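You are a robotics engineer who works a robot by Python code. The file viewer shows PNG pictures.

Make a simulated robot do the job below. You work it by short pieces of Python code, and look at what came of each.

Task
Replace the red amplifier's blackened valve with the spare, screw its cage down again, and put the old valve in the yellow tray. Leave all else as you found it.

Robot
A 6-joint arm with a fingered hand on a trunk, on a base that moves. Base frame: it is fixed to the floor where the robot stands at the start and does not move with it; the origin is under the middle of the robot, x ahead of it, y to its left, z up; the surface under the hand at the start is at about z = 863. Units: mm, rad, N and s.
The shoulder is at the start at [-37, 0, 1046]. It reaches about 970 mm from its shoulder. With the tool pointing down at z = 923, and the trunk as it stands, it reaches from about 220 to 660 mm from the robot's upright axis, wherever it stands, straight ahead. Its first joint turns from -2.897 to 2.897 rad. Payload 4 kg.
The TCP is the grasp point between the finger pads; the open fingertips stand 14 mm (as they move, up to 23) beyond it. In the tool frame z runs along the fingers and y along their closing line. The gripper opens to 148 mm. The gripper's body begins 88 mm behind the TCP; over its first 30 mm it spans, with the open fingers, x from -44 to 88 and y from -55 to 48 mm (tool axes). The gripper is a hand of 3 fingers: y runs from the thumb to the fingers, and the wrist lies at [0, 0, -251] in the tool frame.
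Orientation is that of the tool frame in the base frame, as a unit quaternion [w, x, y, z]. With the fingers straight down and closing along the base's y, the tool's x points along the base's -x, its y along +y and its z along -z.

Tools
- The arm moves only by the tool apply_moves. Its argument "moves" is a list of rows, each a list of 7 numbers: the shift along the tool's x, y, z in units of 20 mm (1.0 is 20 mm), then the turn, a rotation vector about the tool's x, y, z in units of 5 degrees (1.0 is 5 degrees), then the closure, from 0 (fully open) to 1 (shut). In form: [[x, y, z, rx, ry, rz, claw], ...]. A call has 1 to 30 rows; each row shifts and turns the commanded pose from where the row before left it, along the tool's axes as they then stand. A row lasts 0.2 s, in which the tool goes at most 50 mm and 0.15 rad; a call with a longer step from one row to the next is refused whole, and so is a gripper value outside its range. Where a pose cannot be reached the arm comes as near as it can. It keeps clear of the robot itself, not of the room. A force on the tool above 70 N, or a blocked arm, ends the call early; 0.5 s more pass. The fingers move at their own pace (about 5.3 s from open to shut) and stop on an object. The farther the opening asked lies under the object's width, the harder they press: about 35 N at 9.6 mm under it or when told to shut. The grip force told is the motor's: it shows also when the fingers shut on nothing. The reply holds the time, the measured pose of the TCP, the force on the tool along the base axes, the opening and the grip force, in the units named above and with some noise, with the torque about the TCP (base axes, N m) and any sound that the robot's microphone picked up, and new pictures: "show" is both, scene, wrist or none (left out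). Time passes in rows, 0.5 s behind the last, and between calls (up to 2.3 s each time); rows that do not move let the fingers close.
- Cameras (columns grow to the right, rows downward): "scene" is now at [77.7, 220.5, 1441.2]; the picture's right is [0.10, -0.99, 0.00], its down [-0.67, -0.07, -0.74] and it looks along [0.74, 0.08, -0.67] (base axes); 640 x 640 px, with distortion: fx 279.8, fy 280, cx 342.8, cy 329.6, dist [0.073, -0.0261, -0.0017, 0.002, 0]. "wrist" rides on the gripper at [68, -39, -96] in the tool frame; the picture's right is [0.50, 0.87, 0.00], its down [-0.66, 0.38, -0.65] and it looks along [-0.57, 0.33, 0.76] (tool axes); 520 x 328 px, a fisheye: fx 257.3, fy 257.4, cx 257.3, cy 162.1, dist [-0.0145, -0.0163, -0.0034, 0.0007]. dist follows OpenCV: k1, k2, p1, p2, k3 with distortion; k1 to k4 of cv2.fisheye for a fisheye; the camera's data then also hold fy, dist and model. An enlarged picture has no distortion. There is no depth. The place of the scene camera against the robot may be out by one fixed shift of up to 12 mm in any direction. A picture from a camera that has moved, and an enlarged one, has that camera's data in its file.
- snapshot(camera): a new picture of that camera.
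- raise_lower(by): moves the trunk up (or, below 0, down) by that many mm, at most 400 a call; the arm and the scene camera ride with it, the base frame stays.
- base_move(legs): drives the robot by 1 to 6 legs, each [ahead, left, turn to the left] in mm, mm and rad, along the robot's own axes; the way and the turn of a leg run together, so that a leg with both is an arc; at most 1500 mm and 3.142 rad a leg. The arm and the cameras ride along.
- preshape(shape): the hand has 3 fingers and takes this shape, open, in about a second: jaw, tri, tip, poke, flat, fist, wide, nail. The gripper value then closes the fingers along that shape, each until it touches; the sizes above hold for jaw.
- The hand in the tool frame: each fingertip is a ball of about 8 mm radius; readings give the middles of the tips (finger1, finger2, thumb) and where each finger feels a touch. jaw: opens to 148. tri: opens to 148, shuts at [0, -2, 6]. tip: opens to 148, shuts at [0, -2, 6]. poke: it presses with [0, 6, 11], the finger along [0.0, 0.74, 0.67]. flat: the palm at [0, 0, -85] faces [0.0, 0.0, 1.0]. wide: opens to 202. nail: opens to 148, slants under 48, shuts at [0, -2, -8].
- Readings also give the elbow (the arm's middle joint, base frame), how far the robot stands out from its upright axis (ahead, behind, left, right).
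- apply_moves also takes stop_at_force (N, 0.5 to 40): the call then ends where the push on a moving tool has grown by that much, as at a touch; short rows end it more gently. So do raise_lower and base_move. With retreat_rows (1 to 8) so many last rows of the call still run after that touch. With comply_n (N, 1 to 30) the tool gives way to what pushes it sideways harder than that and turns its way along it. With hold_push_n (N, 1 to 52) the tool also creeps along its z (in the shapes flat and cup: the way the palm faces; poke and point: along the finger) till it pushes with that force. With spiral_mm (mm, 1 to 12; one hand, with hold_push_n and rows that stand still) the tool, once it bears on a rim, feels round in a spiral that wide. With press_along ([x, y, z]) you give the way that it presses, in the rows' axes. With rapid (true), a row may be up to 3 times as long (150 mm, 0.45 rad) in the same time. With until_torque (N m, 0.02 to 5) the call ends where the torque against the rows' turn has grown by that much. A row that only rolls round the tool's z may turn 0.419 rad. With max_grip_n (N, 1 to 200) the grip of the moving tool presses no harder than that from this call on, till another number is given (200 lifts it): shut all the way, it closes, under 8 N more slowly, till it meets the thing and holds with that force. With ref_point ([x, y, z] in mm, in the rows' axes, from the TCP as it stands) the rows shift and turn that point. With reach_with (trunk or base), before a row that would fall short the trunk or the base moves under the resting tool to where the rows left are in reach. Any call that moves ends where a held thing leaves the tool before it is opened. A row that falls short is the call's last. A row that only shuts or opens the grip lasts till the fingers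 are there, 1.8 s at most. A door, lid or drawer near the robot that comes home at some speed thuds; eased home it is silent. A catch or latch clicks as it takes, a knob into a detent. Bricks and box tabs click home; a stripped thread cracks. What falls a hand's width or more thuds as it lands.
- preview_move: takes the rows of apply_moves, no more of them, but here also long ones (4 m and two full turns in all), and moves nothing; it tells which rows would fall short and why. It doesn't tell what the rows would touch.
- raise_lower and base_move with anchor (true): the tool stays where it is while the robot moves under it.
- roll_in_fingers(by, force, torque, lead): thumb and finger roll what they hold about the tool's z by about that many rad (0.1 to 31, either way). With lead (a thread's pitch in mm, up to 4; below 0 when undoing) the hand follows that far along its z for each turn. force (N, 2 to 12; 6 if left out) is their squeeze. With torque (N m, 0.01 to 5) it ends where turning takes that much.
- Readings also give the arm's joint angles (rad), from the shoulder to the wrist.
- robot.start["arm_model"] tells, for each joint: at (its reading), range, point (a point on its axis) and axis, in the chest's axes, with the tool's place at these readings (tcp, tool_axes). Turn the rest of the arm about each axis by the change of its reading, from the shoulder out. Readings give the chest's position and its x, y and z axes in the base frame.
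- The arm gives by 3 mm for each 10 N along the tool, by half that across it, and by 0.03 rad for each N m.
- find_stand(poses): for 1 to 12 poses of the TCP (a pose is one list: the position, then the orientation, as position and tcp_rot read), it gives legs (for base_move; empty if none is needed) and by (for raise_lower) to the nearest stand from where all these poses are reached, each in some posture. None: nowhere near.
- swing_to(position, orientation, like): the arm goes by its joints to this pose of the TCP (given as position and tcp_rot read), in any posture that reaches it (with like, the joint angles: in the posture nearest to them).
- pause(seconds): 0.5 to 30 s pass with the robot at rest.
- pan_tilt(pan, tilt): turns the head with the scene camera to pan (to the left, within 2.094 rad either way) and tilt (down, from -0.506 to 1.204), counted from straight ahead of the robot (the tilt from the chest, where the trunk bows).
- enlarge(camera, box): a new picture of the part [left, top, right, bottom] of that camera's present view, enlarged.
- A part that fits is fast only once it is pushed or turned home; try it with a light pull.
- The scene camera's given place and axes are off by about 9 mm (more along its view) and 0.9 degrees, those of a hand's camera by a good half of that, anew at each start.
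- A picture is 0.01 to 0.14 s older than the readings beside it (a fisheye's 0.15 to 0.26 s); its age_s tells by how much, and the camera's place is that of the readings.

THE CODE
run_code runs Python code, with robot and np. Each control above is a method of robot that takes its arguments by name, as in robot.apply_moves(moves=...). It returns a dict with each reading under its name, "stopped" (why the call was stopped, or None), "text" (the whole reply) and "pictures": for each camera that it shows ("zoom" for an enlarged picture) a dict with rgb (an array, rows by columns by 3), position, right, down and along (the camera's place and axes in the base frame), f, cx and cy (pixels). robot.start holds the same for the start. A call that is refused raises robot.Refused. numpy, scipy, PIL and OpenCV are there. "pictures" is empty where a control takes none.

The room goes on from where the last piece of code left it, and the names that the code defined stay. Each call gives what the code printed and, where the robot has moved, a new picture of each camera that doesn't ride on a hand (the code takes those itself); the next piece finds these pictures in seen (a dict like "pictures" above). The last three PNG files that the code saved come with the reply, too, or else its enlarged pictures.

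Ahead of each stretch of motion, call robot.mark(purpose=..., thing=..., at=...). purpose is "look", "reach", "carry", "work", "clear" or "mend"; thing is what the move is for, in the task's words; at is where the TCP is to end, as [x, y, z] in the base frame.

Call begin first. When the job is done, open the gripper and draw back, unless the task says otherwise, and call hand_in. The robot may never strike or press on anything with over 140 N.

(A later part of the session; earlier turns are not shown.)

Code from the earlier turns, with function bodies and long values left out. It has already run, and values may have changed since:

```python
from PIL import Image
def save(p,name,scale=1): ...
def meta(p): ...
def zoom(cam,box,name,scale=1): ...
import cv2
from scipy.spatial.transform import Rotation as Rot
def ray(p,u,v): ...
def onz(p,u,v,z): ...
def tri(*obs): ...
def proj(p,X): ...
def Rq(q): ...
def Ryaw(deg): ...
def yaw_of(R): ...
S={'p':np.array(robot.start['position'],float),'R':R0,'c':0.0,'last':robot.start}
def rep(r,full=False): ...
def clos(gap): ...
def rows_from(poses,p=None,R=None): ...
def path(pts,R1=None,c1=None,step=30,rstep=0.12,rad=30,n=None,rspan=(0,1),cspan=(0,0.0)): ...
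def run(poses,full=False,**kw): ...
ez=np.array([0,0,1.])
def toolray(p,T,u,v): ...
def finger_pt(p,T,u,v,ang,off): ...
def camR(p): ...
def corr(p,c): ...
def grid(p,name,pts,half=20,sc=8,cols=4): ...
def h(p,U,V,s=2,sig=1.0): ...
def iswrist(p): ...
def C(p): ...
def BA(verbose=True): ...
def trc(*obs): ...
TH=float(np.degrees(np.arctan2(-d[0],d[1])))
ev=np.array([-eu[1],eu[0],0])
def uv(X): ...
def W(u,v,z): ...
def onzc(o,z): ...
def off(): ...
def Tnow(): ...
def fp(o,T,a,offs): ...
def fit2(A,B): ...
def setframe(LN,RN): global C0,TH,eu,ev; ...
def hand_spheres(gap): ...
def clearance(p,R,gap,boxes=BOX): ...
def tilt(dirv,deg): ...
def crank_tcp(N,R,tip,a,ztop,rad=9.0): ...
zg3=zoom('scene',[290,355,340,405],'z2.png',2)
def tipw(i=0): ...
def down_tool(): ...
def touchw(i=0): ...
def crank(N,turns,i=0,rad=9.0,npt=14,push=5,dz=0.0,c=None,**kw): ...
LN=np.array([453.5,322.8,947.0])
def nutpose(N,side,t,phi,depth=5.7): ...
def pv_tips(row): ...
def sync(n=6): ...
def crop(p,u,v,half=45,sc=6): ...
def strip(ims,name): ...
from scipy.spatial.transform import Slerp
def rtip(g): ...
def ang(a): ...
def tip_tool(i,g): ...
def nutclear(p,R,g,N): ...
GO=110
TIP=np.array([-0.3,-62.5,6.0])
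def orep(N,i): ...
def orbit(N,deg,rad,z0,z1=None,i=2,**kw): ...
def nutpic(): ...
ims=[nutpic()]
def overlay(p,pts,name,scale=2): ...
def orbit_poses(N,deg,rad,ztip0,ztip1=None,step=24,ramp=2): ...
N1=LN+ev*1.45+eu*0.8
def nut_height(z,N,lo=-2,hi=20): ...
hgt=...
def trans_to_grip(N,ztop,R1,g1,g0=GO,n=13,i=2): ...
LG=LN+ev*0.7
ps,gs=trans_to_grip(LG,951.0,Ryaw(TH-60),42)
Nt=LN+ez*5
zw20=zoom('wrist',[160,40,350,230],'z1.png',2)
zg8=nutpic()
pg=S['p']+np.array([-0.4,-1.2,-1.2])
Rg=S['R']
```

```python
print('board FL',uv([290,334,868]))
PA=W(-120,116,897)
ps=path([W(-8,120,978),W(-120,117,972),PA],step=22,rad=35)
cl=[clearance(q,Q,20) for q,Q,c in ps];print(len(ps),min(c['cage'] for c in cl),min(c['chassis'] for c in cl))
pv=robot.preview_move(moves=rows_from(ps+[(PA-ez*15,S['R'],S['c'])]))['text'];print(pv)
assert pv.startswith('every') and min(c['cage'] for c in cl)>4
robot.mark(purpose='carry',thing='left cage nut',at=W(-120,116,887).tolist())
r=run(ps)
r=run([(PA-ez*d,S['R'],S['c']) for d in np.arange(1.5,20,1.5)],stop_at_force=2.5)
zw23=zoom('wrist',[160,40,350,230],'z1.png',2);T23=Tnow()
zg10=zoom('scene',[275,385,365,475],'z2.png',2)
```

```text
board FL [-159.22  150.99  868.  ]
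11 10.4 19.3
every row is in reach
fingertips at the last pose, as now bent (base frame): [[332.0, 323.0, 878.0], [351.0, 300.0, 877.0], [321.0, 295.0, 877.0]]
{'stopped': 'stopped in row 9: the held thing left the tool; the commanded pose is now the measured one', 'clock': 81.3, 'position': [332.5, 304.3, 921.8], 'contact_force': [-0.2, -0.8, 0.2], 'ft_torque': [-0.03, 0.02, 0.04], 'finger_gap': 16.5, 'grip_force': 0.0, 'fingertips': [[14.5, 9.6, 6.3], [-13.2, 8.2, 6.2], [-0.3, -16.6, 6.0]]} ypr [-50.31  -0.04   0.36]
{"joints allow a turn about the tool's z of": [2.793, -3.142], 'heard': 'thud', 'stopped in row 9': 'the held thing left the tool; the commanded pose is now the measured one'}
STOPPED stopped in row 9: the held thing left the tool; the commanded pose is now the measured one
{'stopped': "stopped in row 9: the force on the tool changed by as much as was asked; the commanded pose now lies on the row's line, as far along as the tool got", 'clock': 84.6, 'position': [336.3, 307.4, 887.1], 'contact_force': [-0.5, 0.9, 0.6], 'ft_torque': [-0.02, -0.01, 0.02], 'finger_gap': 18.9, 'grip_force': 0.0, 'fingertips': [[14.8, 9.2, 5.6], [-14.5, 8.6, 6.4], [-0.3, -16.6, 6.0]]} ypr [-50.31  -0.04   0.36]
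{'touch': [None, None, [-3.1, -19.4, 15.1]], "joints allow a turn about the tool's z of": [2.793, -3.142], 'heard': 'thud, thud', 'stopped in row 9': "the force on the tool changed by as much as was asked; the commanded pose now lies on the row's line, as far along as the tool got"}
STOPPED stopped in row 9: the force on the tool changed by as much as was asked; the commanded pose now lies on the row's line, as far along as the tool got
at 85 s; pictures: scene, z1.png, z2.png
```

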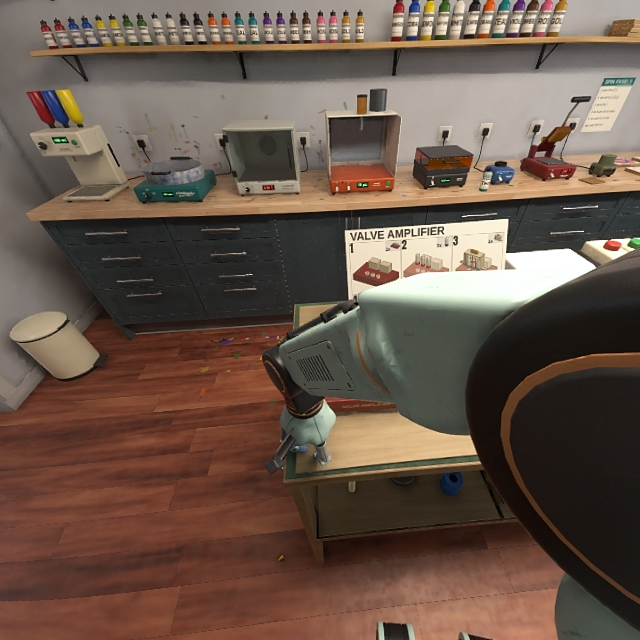

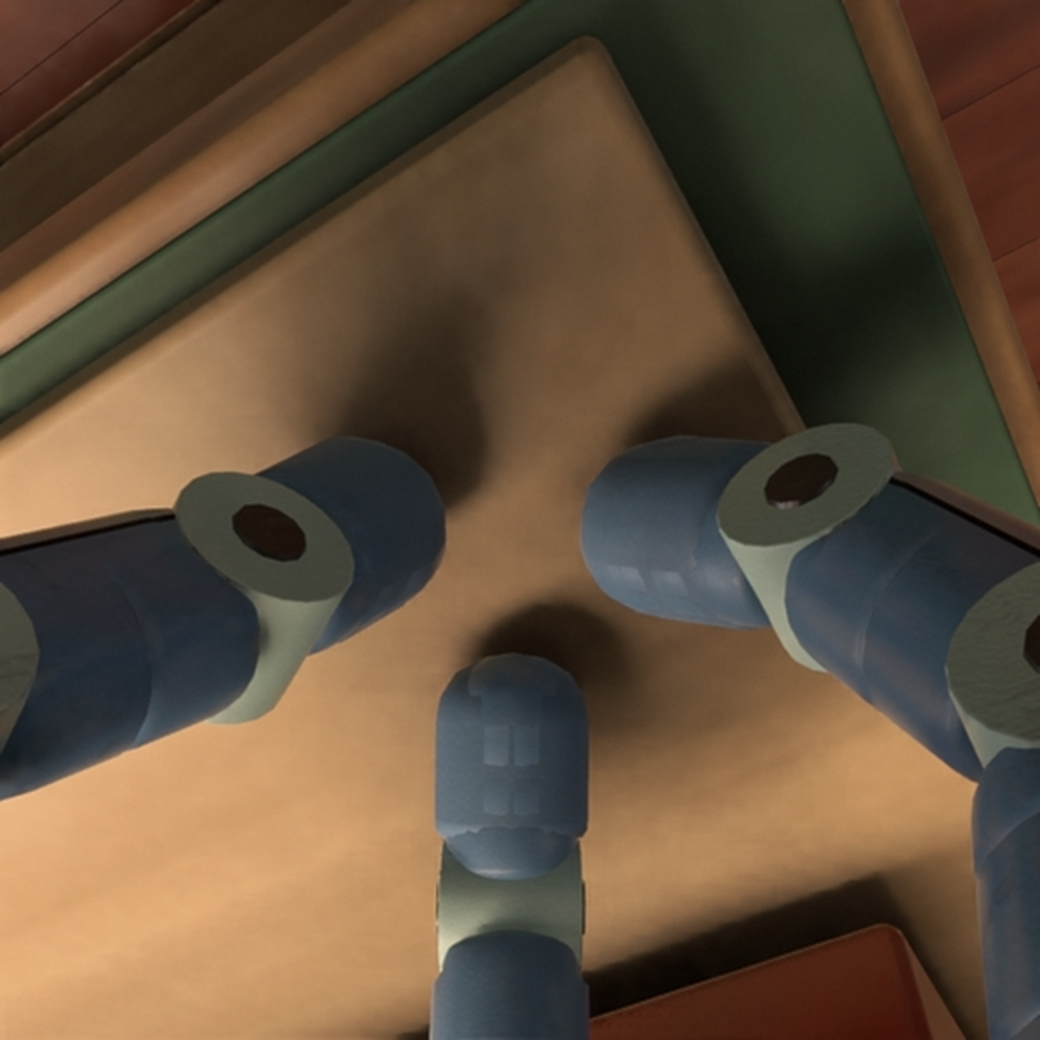

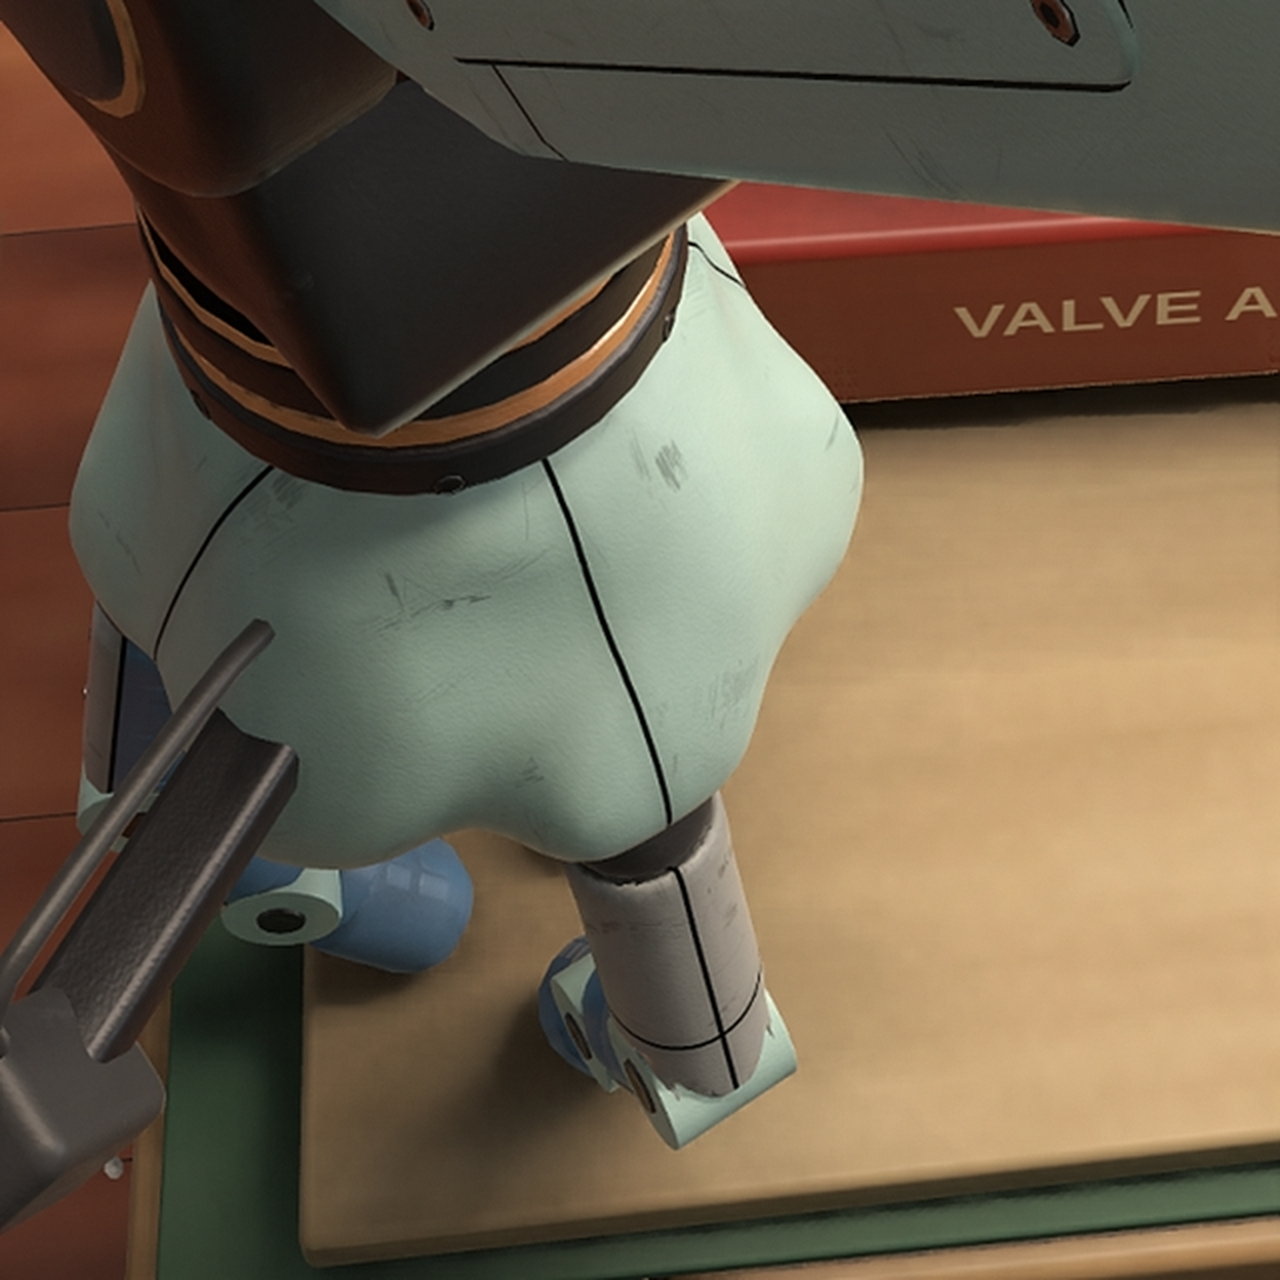

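```python
sc2=robot.snapshot(camera='scene')['pictures']['scene']
zn=zoom('scene',[266,542,296,572],'z1.png',1)
zn2=zoom('scene',[220,460,400,640],'z2.png',2)
X=onz(C(sc2),281,557,10);print(X)
def quat(R): q=R.as_quat();return [float(q[3]),float(q[0]),float(q[1]),float(q[2])]
for yw in (-50,0,50):
    print(yw,robot.find_stand(poses=[[float(X[0]),float(X[1]),18.,*quat(Ryaw(yw))],[float(X[0]),float(X[1]),120.,*quat(Ryaw(yw))]])['text'])
print(S['last']['text'])
```

```text
[297.24 498.96  10.  ]
-50 legs: None
by: None
0 legs: None
by: None
50 legs: None
by: None
clock: 84.6
position: [336.3, 307.4, 887.1]
tcp_rot: [-0.001, 0.425, 0.905, 0.003]
contact_force: [-0.5, 0.9, 0.6]
ft_torque: [-0.02, -0.01, 0.02]
finger_gap: 18.9
grip_force: 0.0
shape: tip
fingertips: [[14.8, 9.2, 5.6], [-14.5, 8.6, 6.4], [-0.3, -16.6, 6.0]]
touch: [-, -, [-3.1, -19.4, 15.1]]
joint angles: [-0.716, 0.36, 0.0, 1.864, -0.162, 0.784, 0.129]
elbow: [150.0, 109.2, 1354.8]
joints allow a turn about the tool's z of: [2.793, -3.142]
trunk travel left (down, up): [-198.0, 119.0]
robot x, y, heading: [-1.4, 0.3, -0.0]
stands out: [396.0, 309.0, 366.0, 260.0]
chest position: [-66.8, -0.1, 1051.7]
chest axes: [[0.9837, 0.0, -0.1797], [0.0, 1.0, 0.0], [0.1797, 0.0, 0.9837]]
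head pan, tilt: [0.103, 0.735]
heard: thud, thud
stopped in row 9: the force on the tool changed by as much as was asked; the commanded pose now lies on the row's line, as far along as the tool got
at 85 s; pictures: scene, z1.png, z2.png
```

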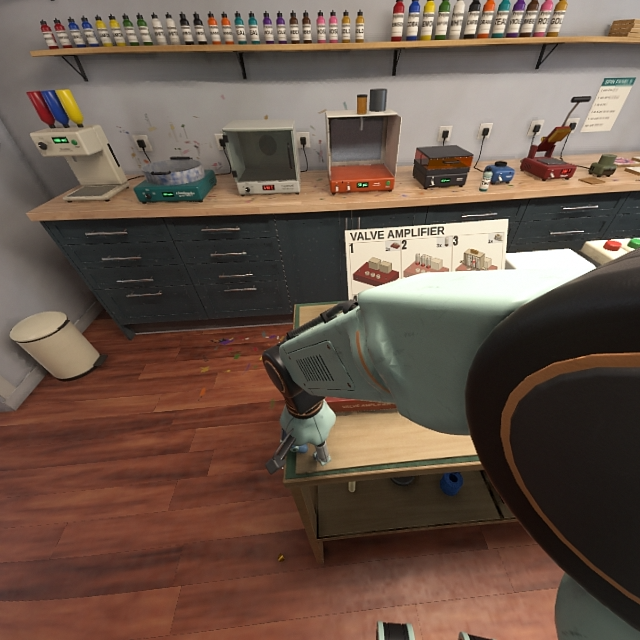

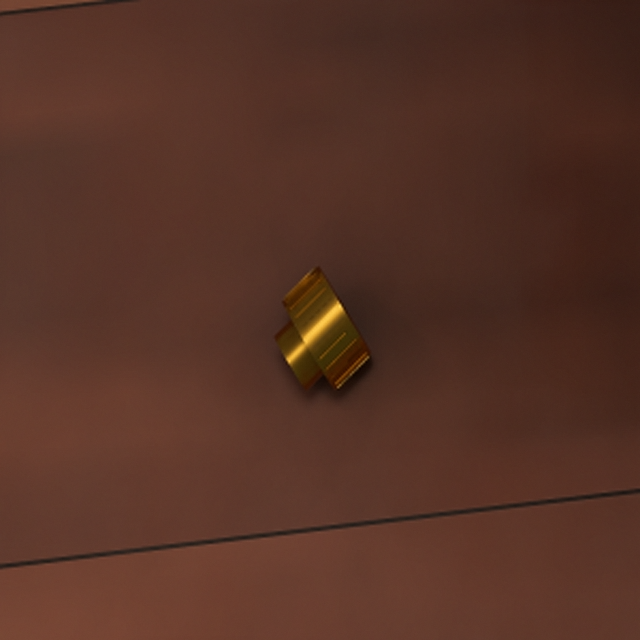

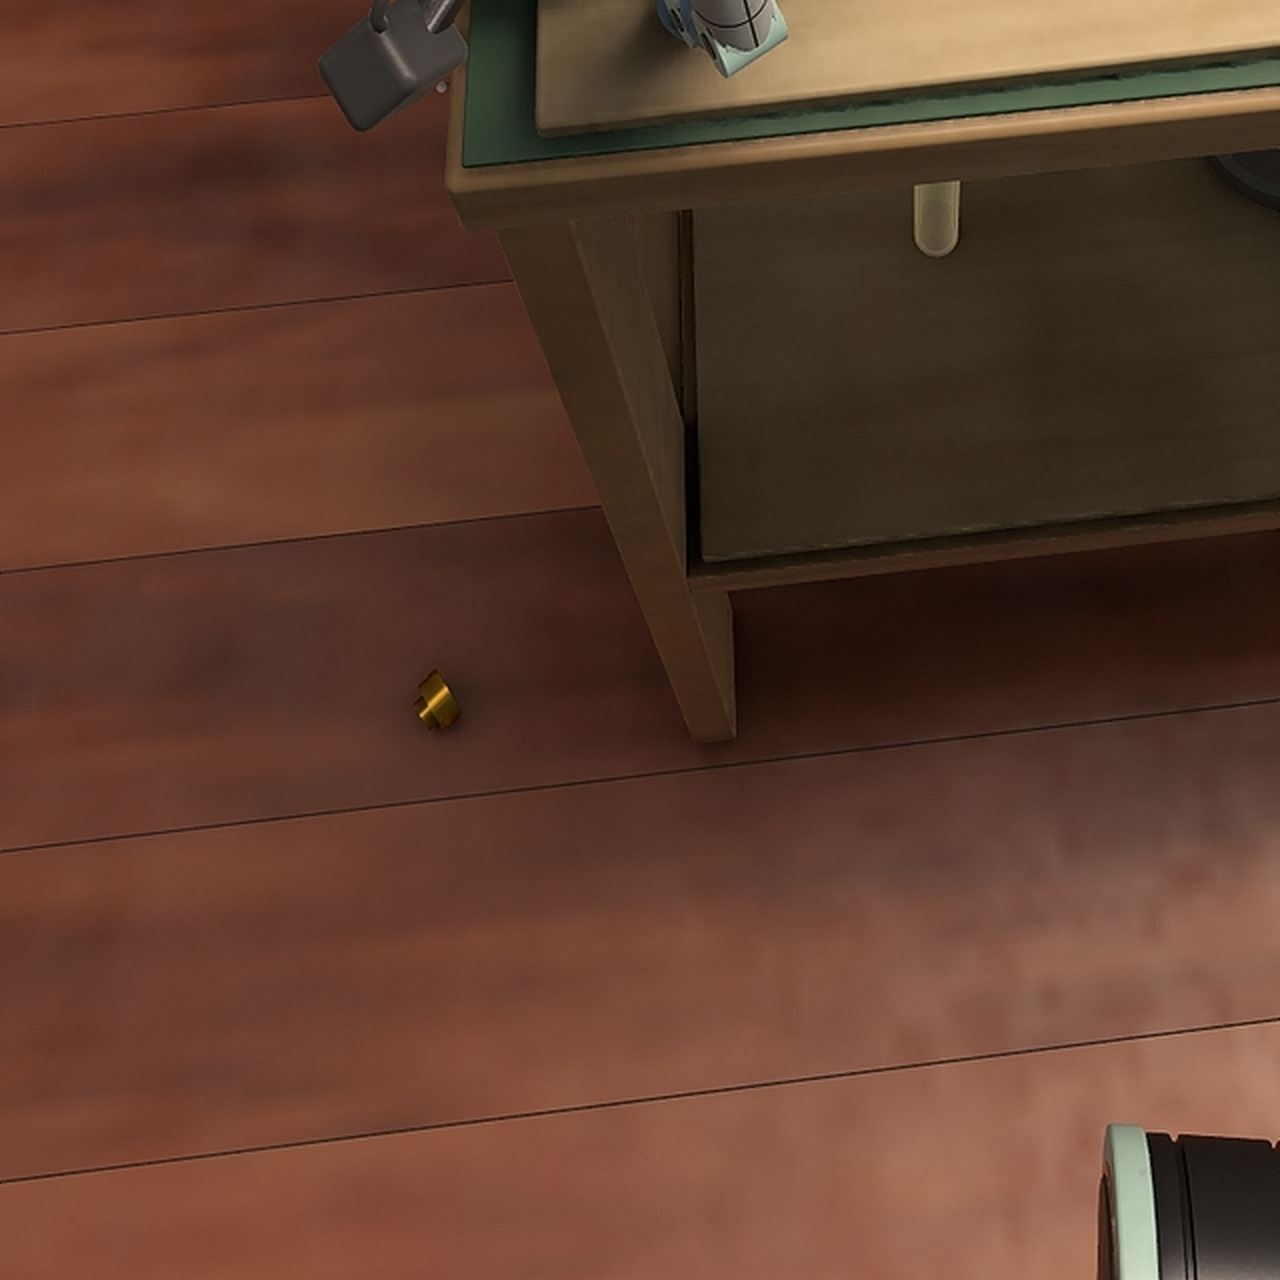

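```python
import time
t0=time.time()
def fs(p,R):
    try:
        r=robot.find_stand(poses=[[*map(float,p),*quat(R)]]);return r.get('legs'),r.get('by')
    except robot.Refused as e: return 'refused',str(e)
for z in (600,400,300,200,150,100,60,30):
    print(z,fs([X[0],X[1],z],Ryaw(0)),round(time.time()-t0,1))
```

```text
600 ([[0.0, 75.0, 0.0]], 0.0) 0.1
400 ([[75.0, 75.0, 0.0]], -100.0) 0.3
300 ([[75.0, 150.0, 0.0]], -100.0) 0.5
200 ([[0.0, 450.0, 0.0]], -100.0) 0.9
150 ([[0.0, 450.0, 0.0]], -100.0) 1.0
100 ([[0.0, 450.0, 0.0]], -100.0) 1.1
60 (None, None) 1.3
30 (None, None) 1.3
at 85 s; pictures: scene
```

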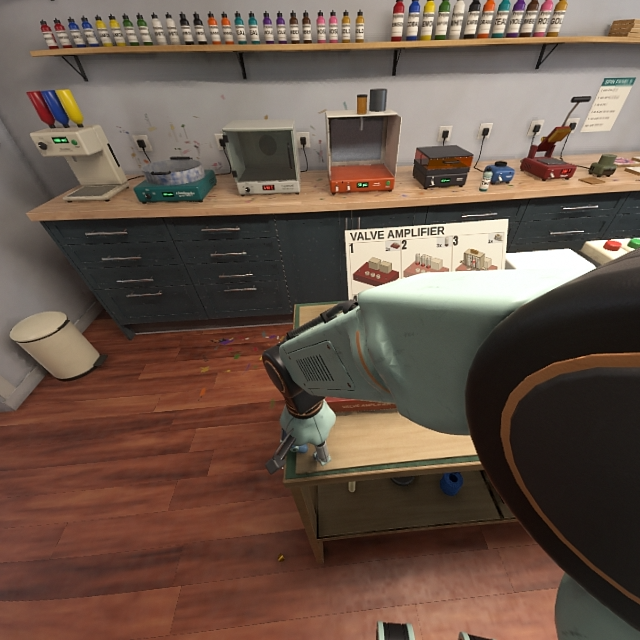

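```python
for z in (95,90,85,80,75,70,65): print(z,fs([X[0],X[1],z],Ryaw(0)))
ZB=872.0
print('wheel',[onz(C(sc2),378,624,z) for z in (50,100,150)],[onz(C(sc2),462,633,z) for z in (50,100,150)],'leg',onz(C(sc2),321,564,0))
sync()
robot.mark(purpose='mend',thing='left cage nut',at=[320,330,990])
r=run(path([S['p']+[0,0,40],[320,330,990]],c1=clos(55),step=25))
robot.mark(purpose='look',thing='left cage nut',at=[320,330,990])
r=robot.pan_tilt(pan=1.2,tilt=1.15);print(r['text']);sc3=r['pictures']['scene'];save(sc3,'z1.png',2);print(meta(sc3))
```

```text
95 ([[0.0, 450.0, 0.0]], -100.0)
90 (None, None)
85 (None, None)
80 (None, None)
75 (None, None)
70 (None, None)
65 (None, None)
wheel [array([154.89, 124.1 ,  50.  ]), array([152.61, 127.47, 100.  ]), array([150.33, 130.83, 150.  ])] [array([ 163.06, -147.36,   50.  ]), array([ 160.49, -134.16,  100.  ]), array([ 157.91, -120.95,  150.  ])] leg [292.71 340.43   0.  ]
sync [335.06 306.7  887.27] was [336.3 307.4 887.1] meas [336.3, 307.4, 887.1]
{'stopped': None, 'clock': 86.2, 'position': [318.9, 328.7, 990.2], 'contact_force': [-0.6, -0.5, 0.1], 'ft_torque': [0.0, -0.02, 0.02], 'finger_gap': 55.6, 'grip_force': 0.1, 'fingertips': [[31.1, 17.7, 6.0], [-30.8, 18.0, 5.8], [0.1, -35.9, 5.8]]} ypr [-50.31  -0.04   0.36]
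{"joints allow a turn about the tool's z of": [2.793, -3.142]}
clock: 87.9
position: [318.9, 328.5, 990.5]
tcp_rot: [-0.001, 0.425, 0.905, 0.003]
contact_force: [0.8, -0.6, 0.1]
ft_torque: [-0.01, -0.02, -0.03]
finger_gap: 55.6
grip_force: 0.0
shape: tip
fingertips: [[31.1, 17.7, 6.0], [-30.8, 18.0, 5.8], [0.1, -35.9, 5.8]]
joint angles: [-0.803, 0.229, 0.0, 1.744, -0.147, 1.044, 0.175]
elbow: [109.3, 86.6, 1380.0]
trunk travel left (down, up): [-198.0, 119.0]
robot x, y, heading: [-1.4, 0.3, -0.0]
stands out: [390.0, 309.0, 412.0, 260.0]
chest position: [-66.8, -0.1, 1051.7]
chest axes: [[0.9837, 0.0, -0.1797], [0.0, 1.0, 0.0], [0.1797, 0.0, 0.9837]]
head pan, tilt: [1.203, 1.15]
{'position': array([   1.5,  275. , 1405.1]), 'right': array([ 0.93, -0.36,  0.  ]), 'down': array([-0.33, -0.85, -0.41]), 'along': array([ 0.15,  0.38, -0.91]), 'f': 279.8, 'cx': 342.8, 'cy': 329.6, 'fy': 280.0, 'dist': array([ 0.07, -0.03, -0.  ,  0.  ,  0.  ]), 'model': 'radial', 'age_s': 0.041}
at 88 s; pictures: scene, z1.png
```

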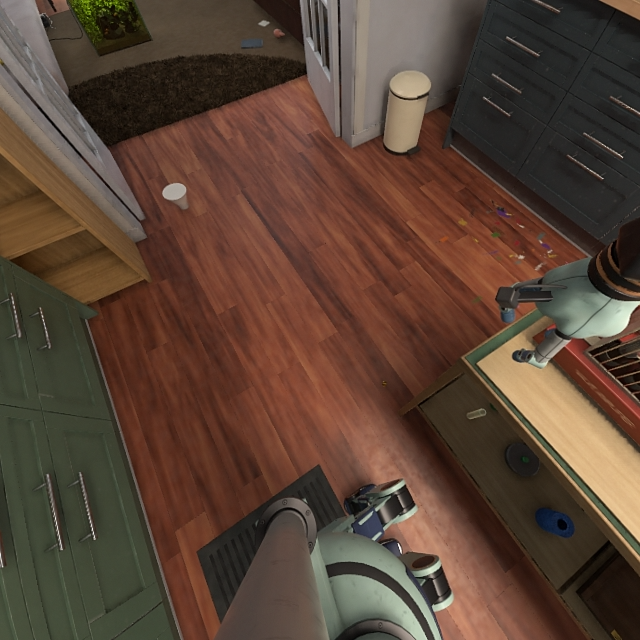

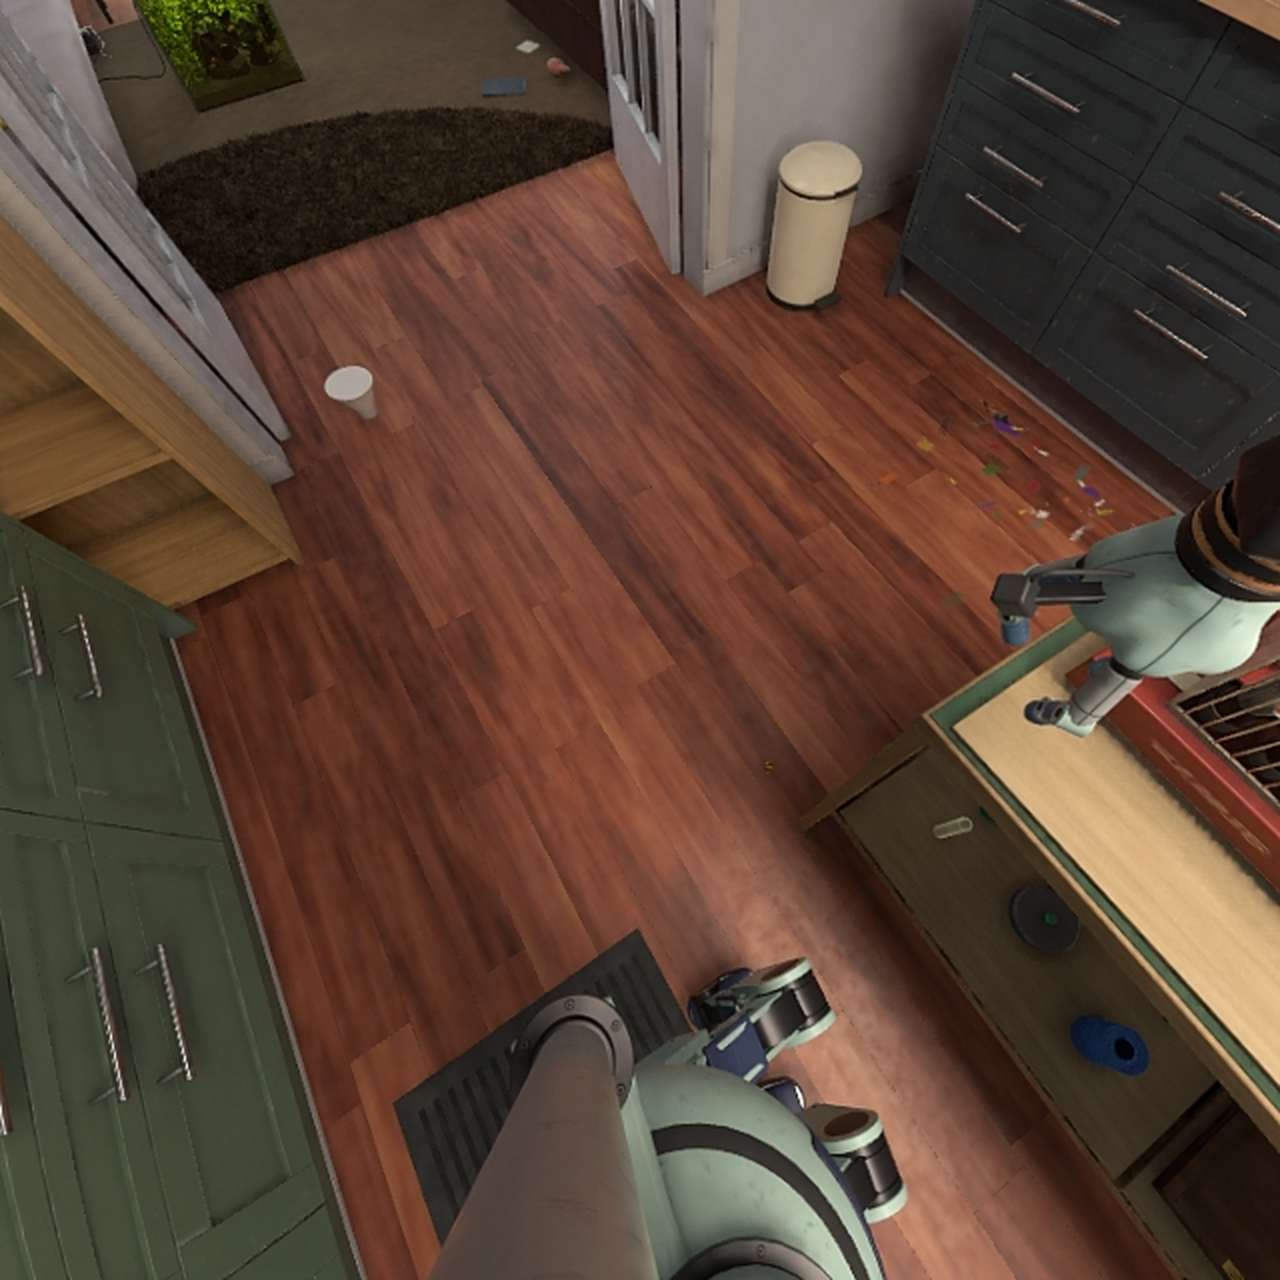

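```python
q=C(sc3)
for n_,u_,v_ in [('cab foot',96,314),('cab plinth',88,322),('cab plinth2',167,620),('shelf',150,281),('cup',185,207),('leg',401,414),('nut',384,384)]: print(n_,onz(q,u_,v_,0))
zn3=zoom('scene',[369,369,399,399],'z1.png',1)
zn4=zoom('scene',[180,400,470,640],'z2.png',2)
AM=robot.start['arm_model']
def fk(qs):
    """points of the joints and tool pose in the chest frame"""
    pts=np.array(AM['point']+[AM['tcp']],float);ax=np.array(AM['axis'],float);Rt=np.array(AM['tool_axes'],float).T
    for i in range(7):
        if i==2: continue
        Rr=Rot.from_rotvec(ax[i]/np.linalg.norm(ax[i])*(qs[i]-AM['at'][i]));c=pts[i].copy()
        pts[i+1:]=Rr.apply(pts[i+1:]-c)+c
        if i<6: ax[i+1:]=Rr.apply(ax[i+1:])
        Rt=Rr.as_matrix()@Rt
    return pts,Rt
L=S['last'];pts,Rt=fk(L['joint angles']);Cx=np.array(L['chest axes']).T
print(pts@Cx.T+L['chest position'],L['position'])
# how low, by distance ahead, with the trunk 100 down
for dx in (225,250,275,300,325,350,375):
    out=[]
    for z in (110,100,95,90,85,80):
        out.append((z,fs([dx,0,z],Ryaw(0))))
    print(dx,[o for o in out if o[1][0] is not None][-1:])
```

```text
cab foot [-982.55 1433.07    0.  ]
cab plinth [-1023.37  1397.93     0.  ]
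cab plinth2 [-796.49   20.42    0.  ]
shelf [-693.24 1546.36    0.  ]
cup [-411.7  2045.18    0.  ]
leg [317.07 342.56   0.  ]
nut [303.6  500.85   0.  ]
[[ -67.39   -0.1   881.54]
 [ -37.29   -0.1  1046.31]
 [  -0.19   18.27 1150.73]
 [ 109.92   87.85 1381.31]
 [ 187.93  171.95 1358.61]
 [ 318.85  327.81 1241.2 ]
 [ 318.87  328.13 1171.16]
 [ 318.94  328.92  990.52]] [318.9, 328.7, 990.2]
225 [(95, ([[150.0, -300.0, 0.0], [0.0, 0.0, 0.524]], -100.0))]
250 [(100, ([[150.0, -300.0, 0.0], [0.0, 0.0, 0.262]], -100.0))]
275 [(95, ([[75.0, -225.0, 0.0]], -100.0))]
300 [(100, ([[0.0, 75.0, 0.0]], -100.0))]
325 [(90, ([[75.0, -150.0, 0.0]], -100.0))]
350 [(90, ([[150.0, -225.0, 0.0], [0.0, 0.0, 1.571]], -100.0))]
375 [(95, ([[75.0, -75.0, 0.0], [0.0, 0.0, -0.524]], -100.0))]
at 88 s; pictures: scene, z1.png, z2.png
```

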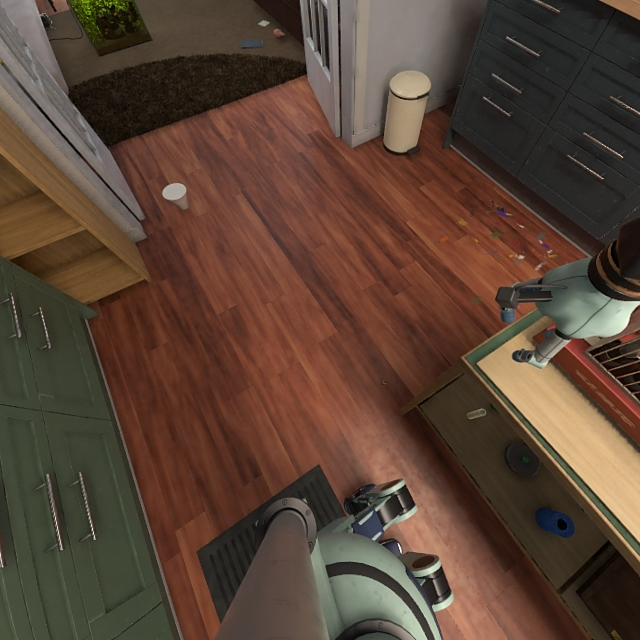

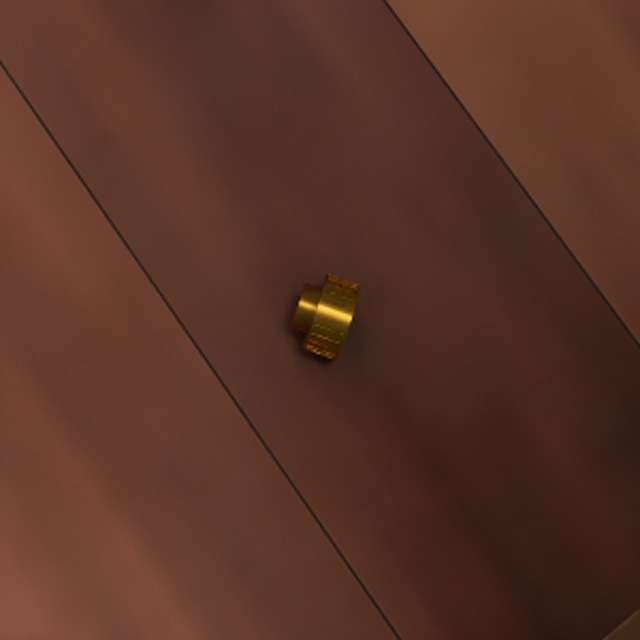

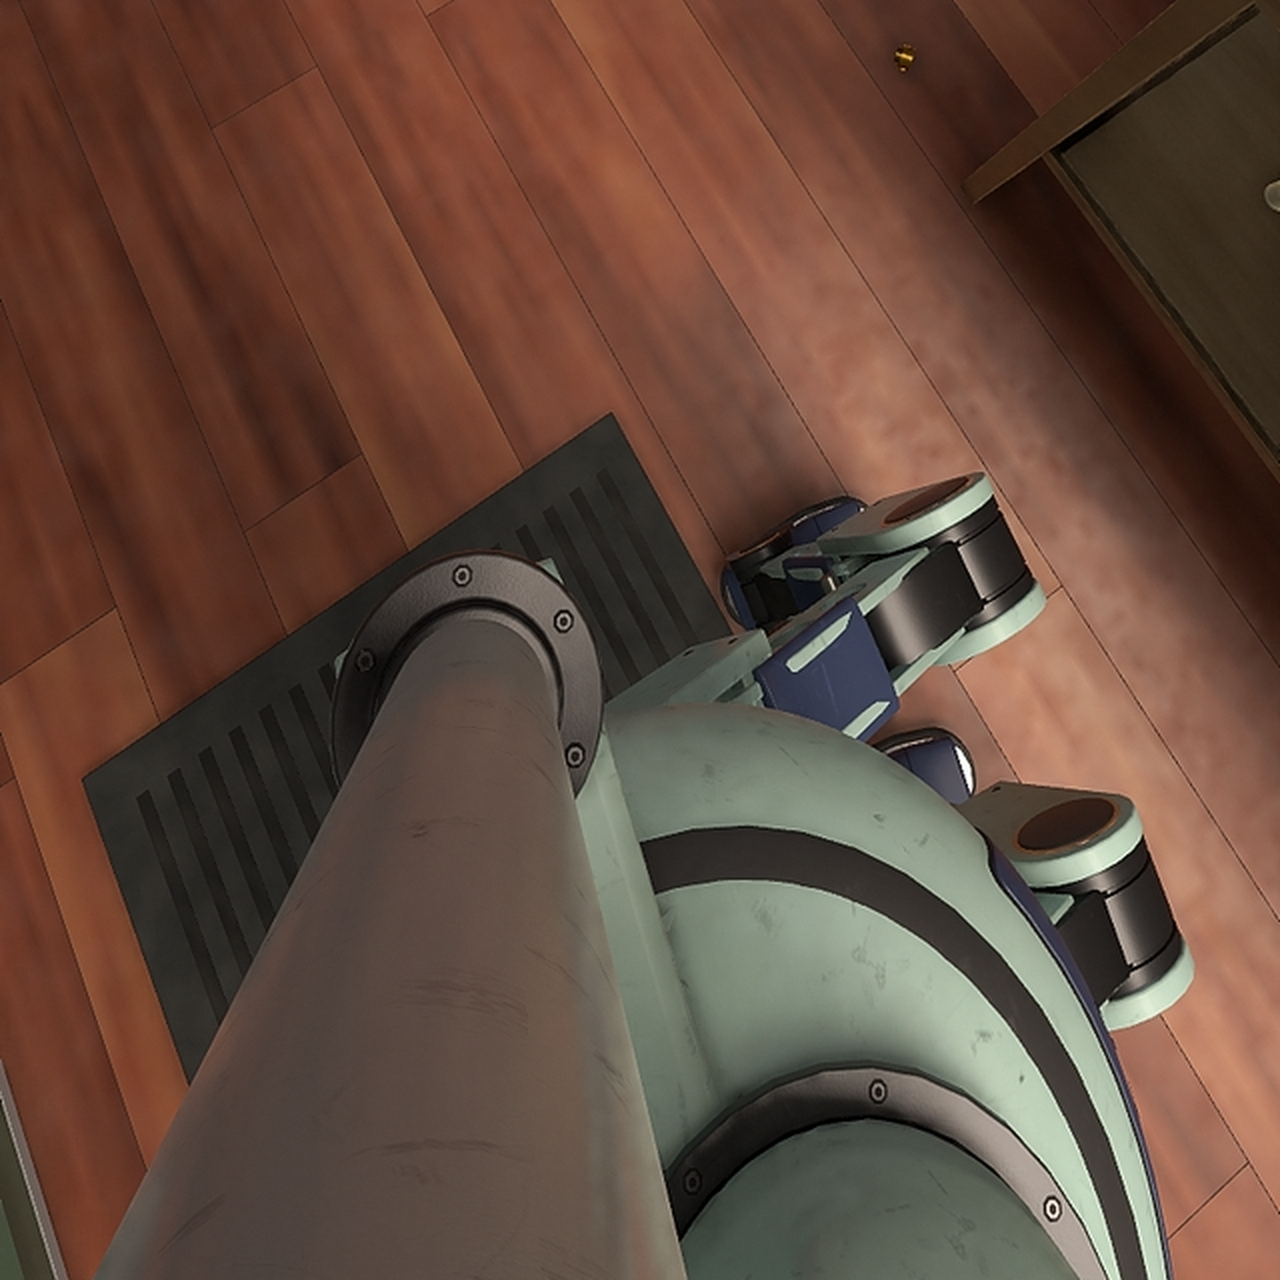

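```python
NF=(onzc(h(zn,326,328,1),13)+onzc(h(zn3,331,318,1),13))/2;print(onzc(h(zn,326,328,1),13),onzc(h(zn3,331,318,1),13))
d=onzc(h(zn3,360,283,1),13)-onzc(h(zn3,336,361,1),13);print('top face line',np.degrees(np.arctan2(d[1],d[0])),np.linalg.norm(d))
robot.mark(purpose='mend',thing='left cage nut',at=[float(NF[0]),float(NF[1]),18])
r=robot.pan_tilt(pan=-0.3,tilt=1.0)
r=rep(robot.base_move(legs=[[-90,520,0]]),True)
if not r['stopped']:
    r=rep(robot.raise_lower(by=-198),True)
sc4=robot.snapshot(camera='scene')['pictures']['scene'];save(sc4,'z1.png',2);print(meta(sc4))
```

```text
[295.42 496.36  13.  ] [304.63 498.22  13.  ]
top face line 48.148914938769806 28.55117046540442
clock: 95.0
position: [228.1, 869.9, 992.1]
tcp_rot: [-0.001, 0.423, 0.906, 0.002]
contact_force: [-0.5, -0.3, -0.3]
ft_torque: [0.01, -0.03, 0.05]
finger_gap: 55.6
grip_force: 0.1
shape: tip
fingertips: [[31.1, 17.7, 6.0], [-30.8, 18.0, 5.8], [0.1, -35.9, 5.8]]
joint angles: [-0.803, 0.229, 0.0, 1.744, -0.147, 1.044, 0.175]
elbow: [20.9, 629.1, 1379.3]
trunk travel left (down, up): [-198.0, 119.0]
robot x, y, heading: [-91.4, 538.3, 0.0]
stands out: [390.0, 309.0, 402.0, 260.0]
chest position: [-156.5, 539.9, 1051.8]
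chest axes: [[0.9838, 0.0035, -0.1794], [-0.0036, 1.0, -0.0007], [0.1794, 0.0013, 0.9838]]
head pan, tilt: [-0.3, 1.0]
clock: 97.9
position: [228.9, 868.5, 793.4]
tcp_rot: [-0.001, 0.423, 0.906, 0.002]
contact_force: [0.4, -0.3, 1.4]
ft_torque: [-0.01, -0.01, 0.04]
finger_gap: 55.6
grip_force: 0.2
shape: tip
fingertips: [[31.1, 17.7, 6.0], [-30.8, 18.0, 5.8], [0.1, -35.9, 5.8]]
joint angles: [-0.873, 0.148, 0.0, 1.812, -0.215, 1.028, 0.276]
elbow: [42.4, 610.7, 1189.8]
trunk travel left (down, up): [0.0, 317.0]
robot x, y, heading: [-91.4, 538.0, 0.0]
stands out: [391.0, 307.0, 401.0, 260.0]
chest position: [-129.7, 538.8, 858.1]
chest axes: [[0.9702, 0.0035, -0.2422], [-0.0037, 1.0, 0.0], [0.2422, 0.0009, 0.9702]]
head pan, tilt: [-0.3, 1.0]
{'position': array([  13.8,  725.1, 1219.2]), 'right': array([-0.29, -0.96,  0.  ]), 'down': array([-0.8 ,  0.25, -0.54]), 'along': array([ 0.52, -0.16, -0.84]), 'f': 279.8, 'cx': 342.8, 'cy': 329.6, 'fy': 280.0, 'dist': array([ 0.07, -0.03, -0.  ,  0.  ,  0.  ]), 'model': 'radial', 'age_s': 0.04}
at 98 s; pictures: scene, z1.png
```

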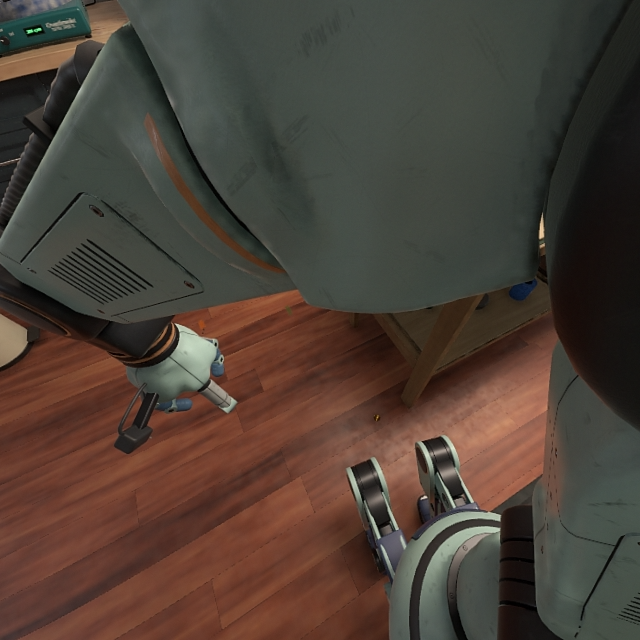

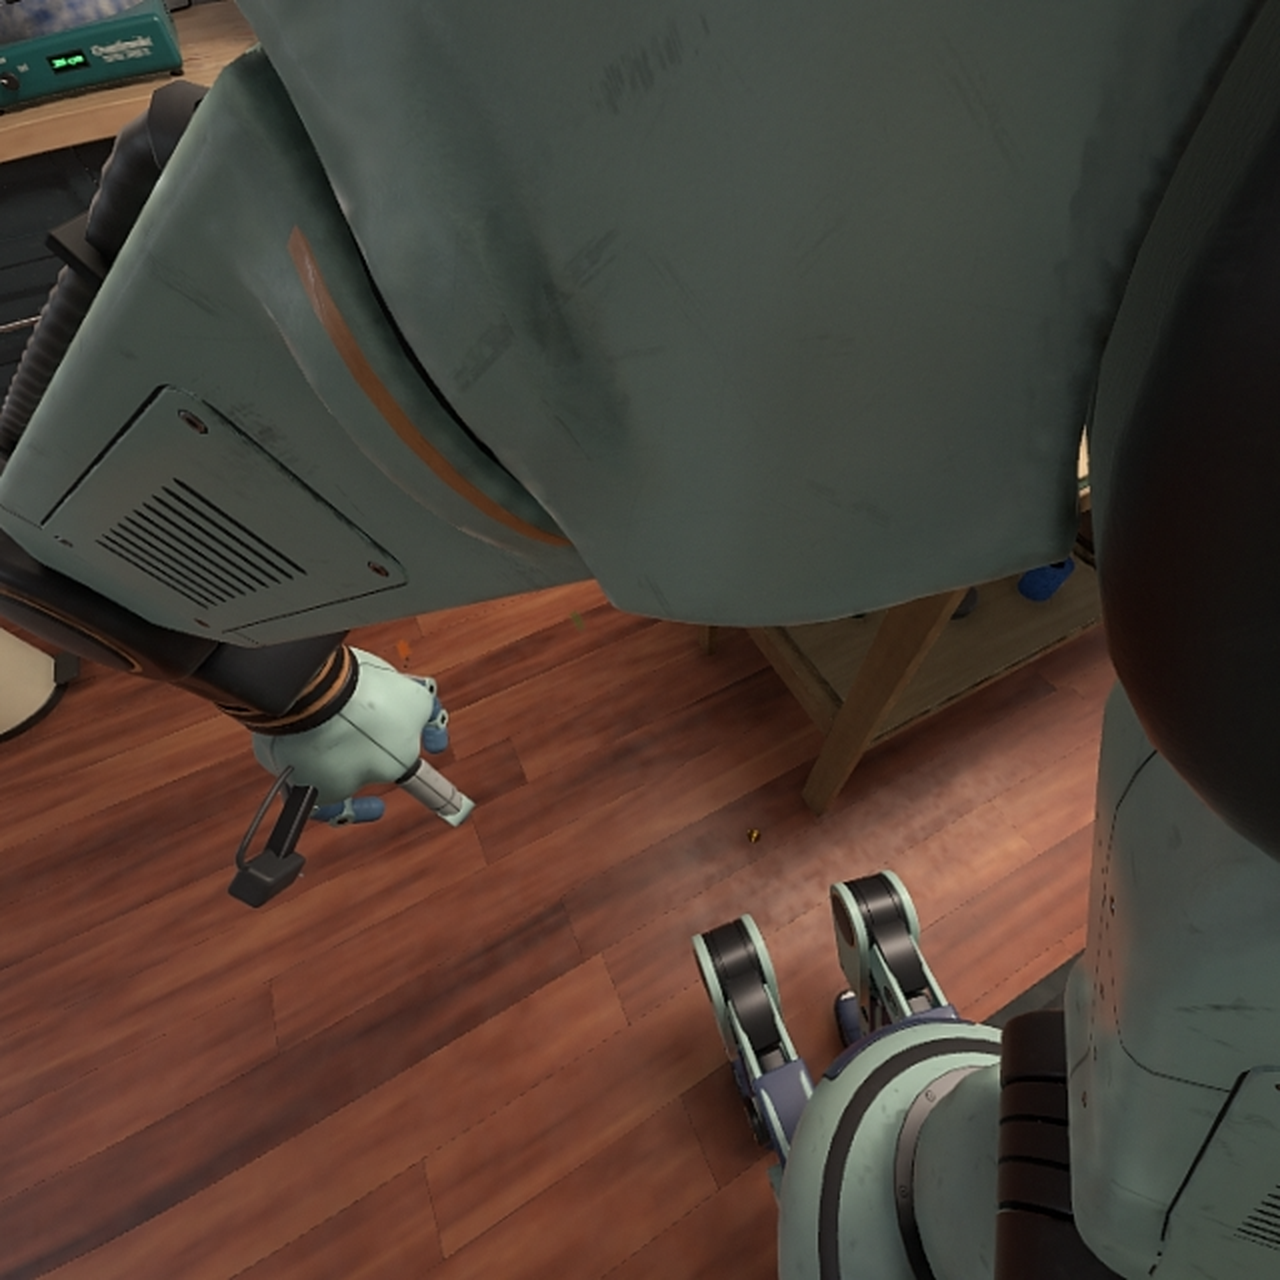

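```python
def iswrist(p): return p['rgb'].shape[1]!=640
zn5=zoom('scene',[362,402,392,432],'z1.png',1)
def resync():
    S['R']=Rq(S['last']['tcp_rot']);ft=np.array(S['last']['fingertips']);A=[];B=[];rs=np.random.RandomState(2)
    for k in range(10):
        d=rs.normal(size=3);d*=350/np.linalg.norm(d)
        for s in (1,-1): A.append(ft.mean(0)+s*d);B.append(pv_tips([*(s*d/20),0,0,0,S['c']]).mean(0))
    A=np.array(A);B=np.array(B);R,e=Rot.align_vectors(B-B.mean(0),A-A.mean(0))
    print('resync err',e,'dR',np.degrees((R*S['R'].inv()).as_rotvec()))
    if e<5: S['R']=R;S['p']=B.mean(0)-R.apply(A.mean(0));print(S['p'],S['last']['position'])
    else: sync()
resync()
X=onz(C(sc4),377,417.3,13);print(X)
for z in (120,40,25,18,12):
    ps=[(np.array([330,700,500.]),Ryaw(0),clos(55)),(np.array([X[0]+10,X[1]+40,220]),Ryaw(48),clos(55)),(np.array([X[0],X[1],z]),Ryaw(48),clos(55))]
    print(z,robot.preview_move(moves=rows_from(ps))['text'])
```

```text
resync err 1.14341060111837 dR [ 0.03 -0.01 -0.01]
[228.69 869.36 792.97] [228.9, 868.5, 793.4]
[288.58 496.96  13.  ]
120 would fall short: row 3 (row 3: joint 4 at its end (1 is at the shoulder); short by 37.0 mm and 0.017 rad; another posture of the arm reaches the last pose; with reach_with the robot looks for a place from which the rows are in reach)
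fingertips at the last pose, as now bent (base frame): [[254.0, 486.0, 114.0], [296.0, 532.0, 114.0], [315.0, 473.0, 114.0]]
40 would fall short: row 3 (row 3: joint 4 at its end (1 is at the shoulder); short by 113.0 mm and 0.0 rad; another posture of the arm reaches the last pose; with reach_with the robot looks for a place from which the rows are in reach)
fingertips at the last pose, as now bent (base frame): [[254.0, 486.0, 34.0], [296.0, 532.0, 34.0], [315.0, 473.0, 34.0]]
25 would fall short: row 3 (row 3: joint 4 at its end (1 is at the shoulder); short by 128.0 mm and 0.0 rad; another posture of the arm reaches the last pose; with reach_with the robot looks for a place from which the rows are in reach)
fingertips at the last pose, as now bent (base frame): [[254.0, 486.0, 19.0], [296.0, 532.0, 19.0], [315.0, 473.0, 19.0]]
18 would fall short: row 3 (row 3: joint 4 at its end (1 is at the shoulder); short by 137.0 mm and 0.0 rad; another posture of the arm reaches the last pose; with reach_with the robot looks for a place from which the rows are in reach)
fingertips at the last pose, as now bent (base frame): [[254.0, 486.0, 12.0], [296.0, 532.0, 12.0], [315.0, 473.0, 12.0]]
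12 would fall short: row 3 (row 3: joint 4 at its end (1 is at the shoulder); short by 142.0 mm and 0.0 rad; another posture of the arm reaches the last pose; with reach_with the robot looks for a place from which the rows are in reach)
fingertips at the last pose, as now bent (base frame): [[254.0, 486.0, 6.0], [296.0, 532.0, 6.0], [315.0, 473.0, 6.0]]
at 98 s; pictures: scene, z1.png
```

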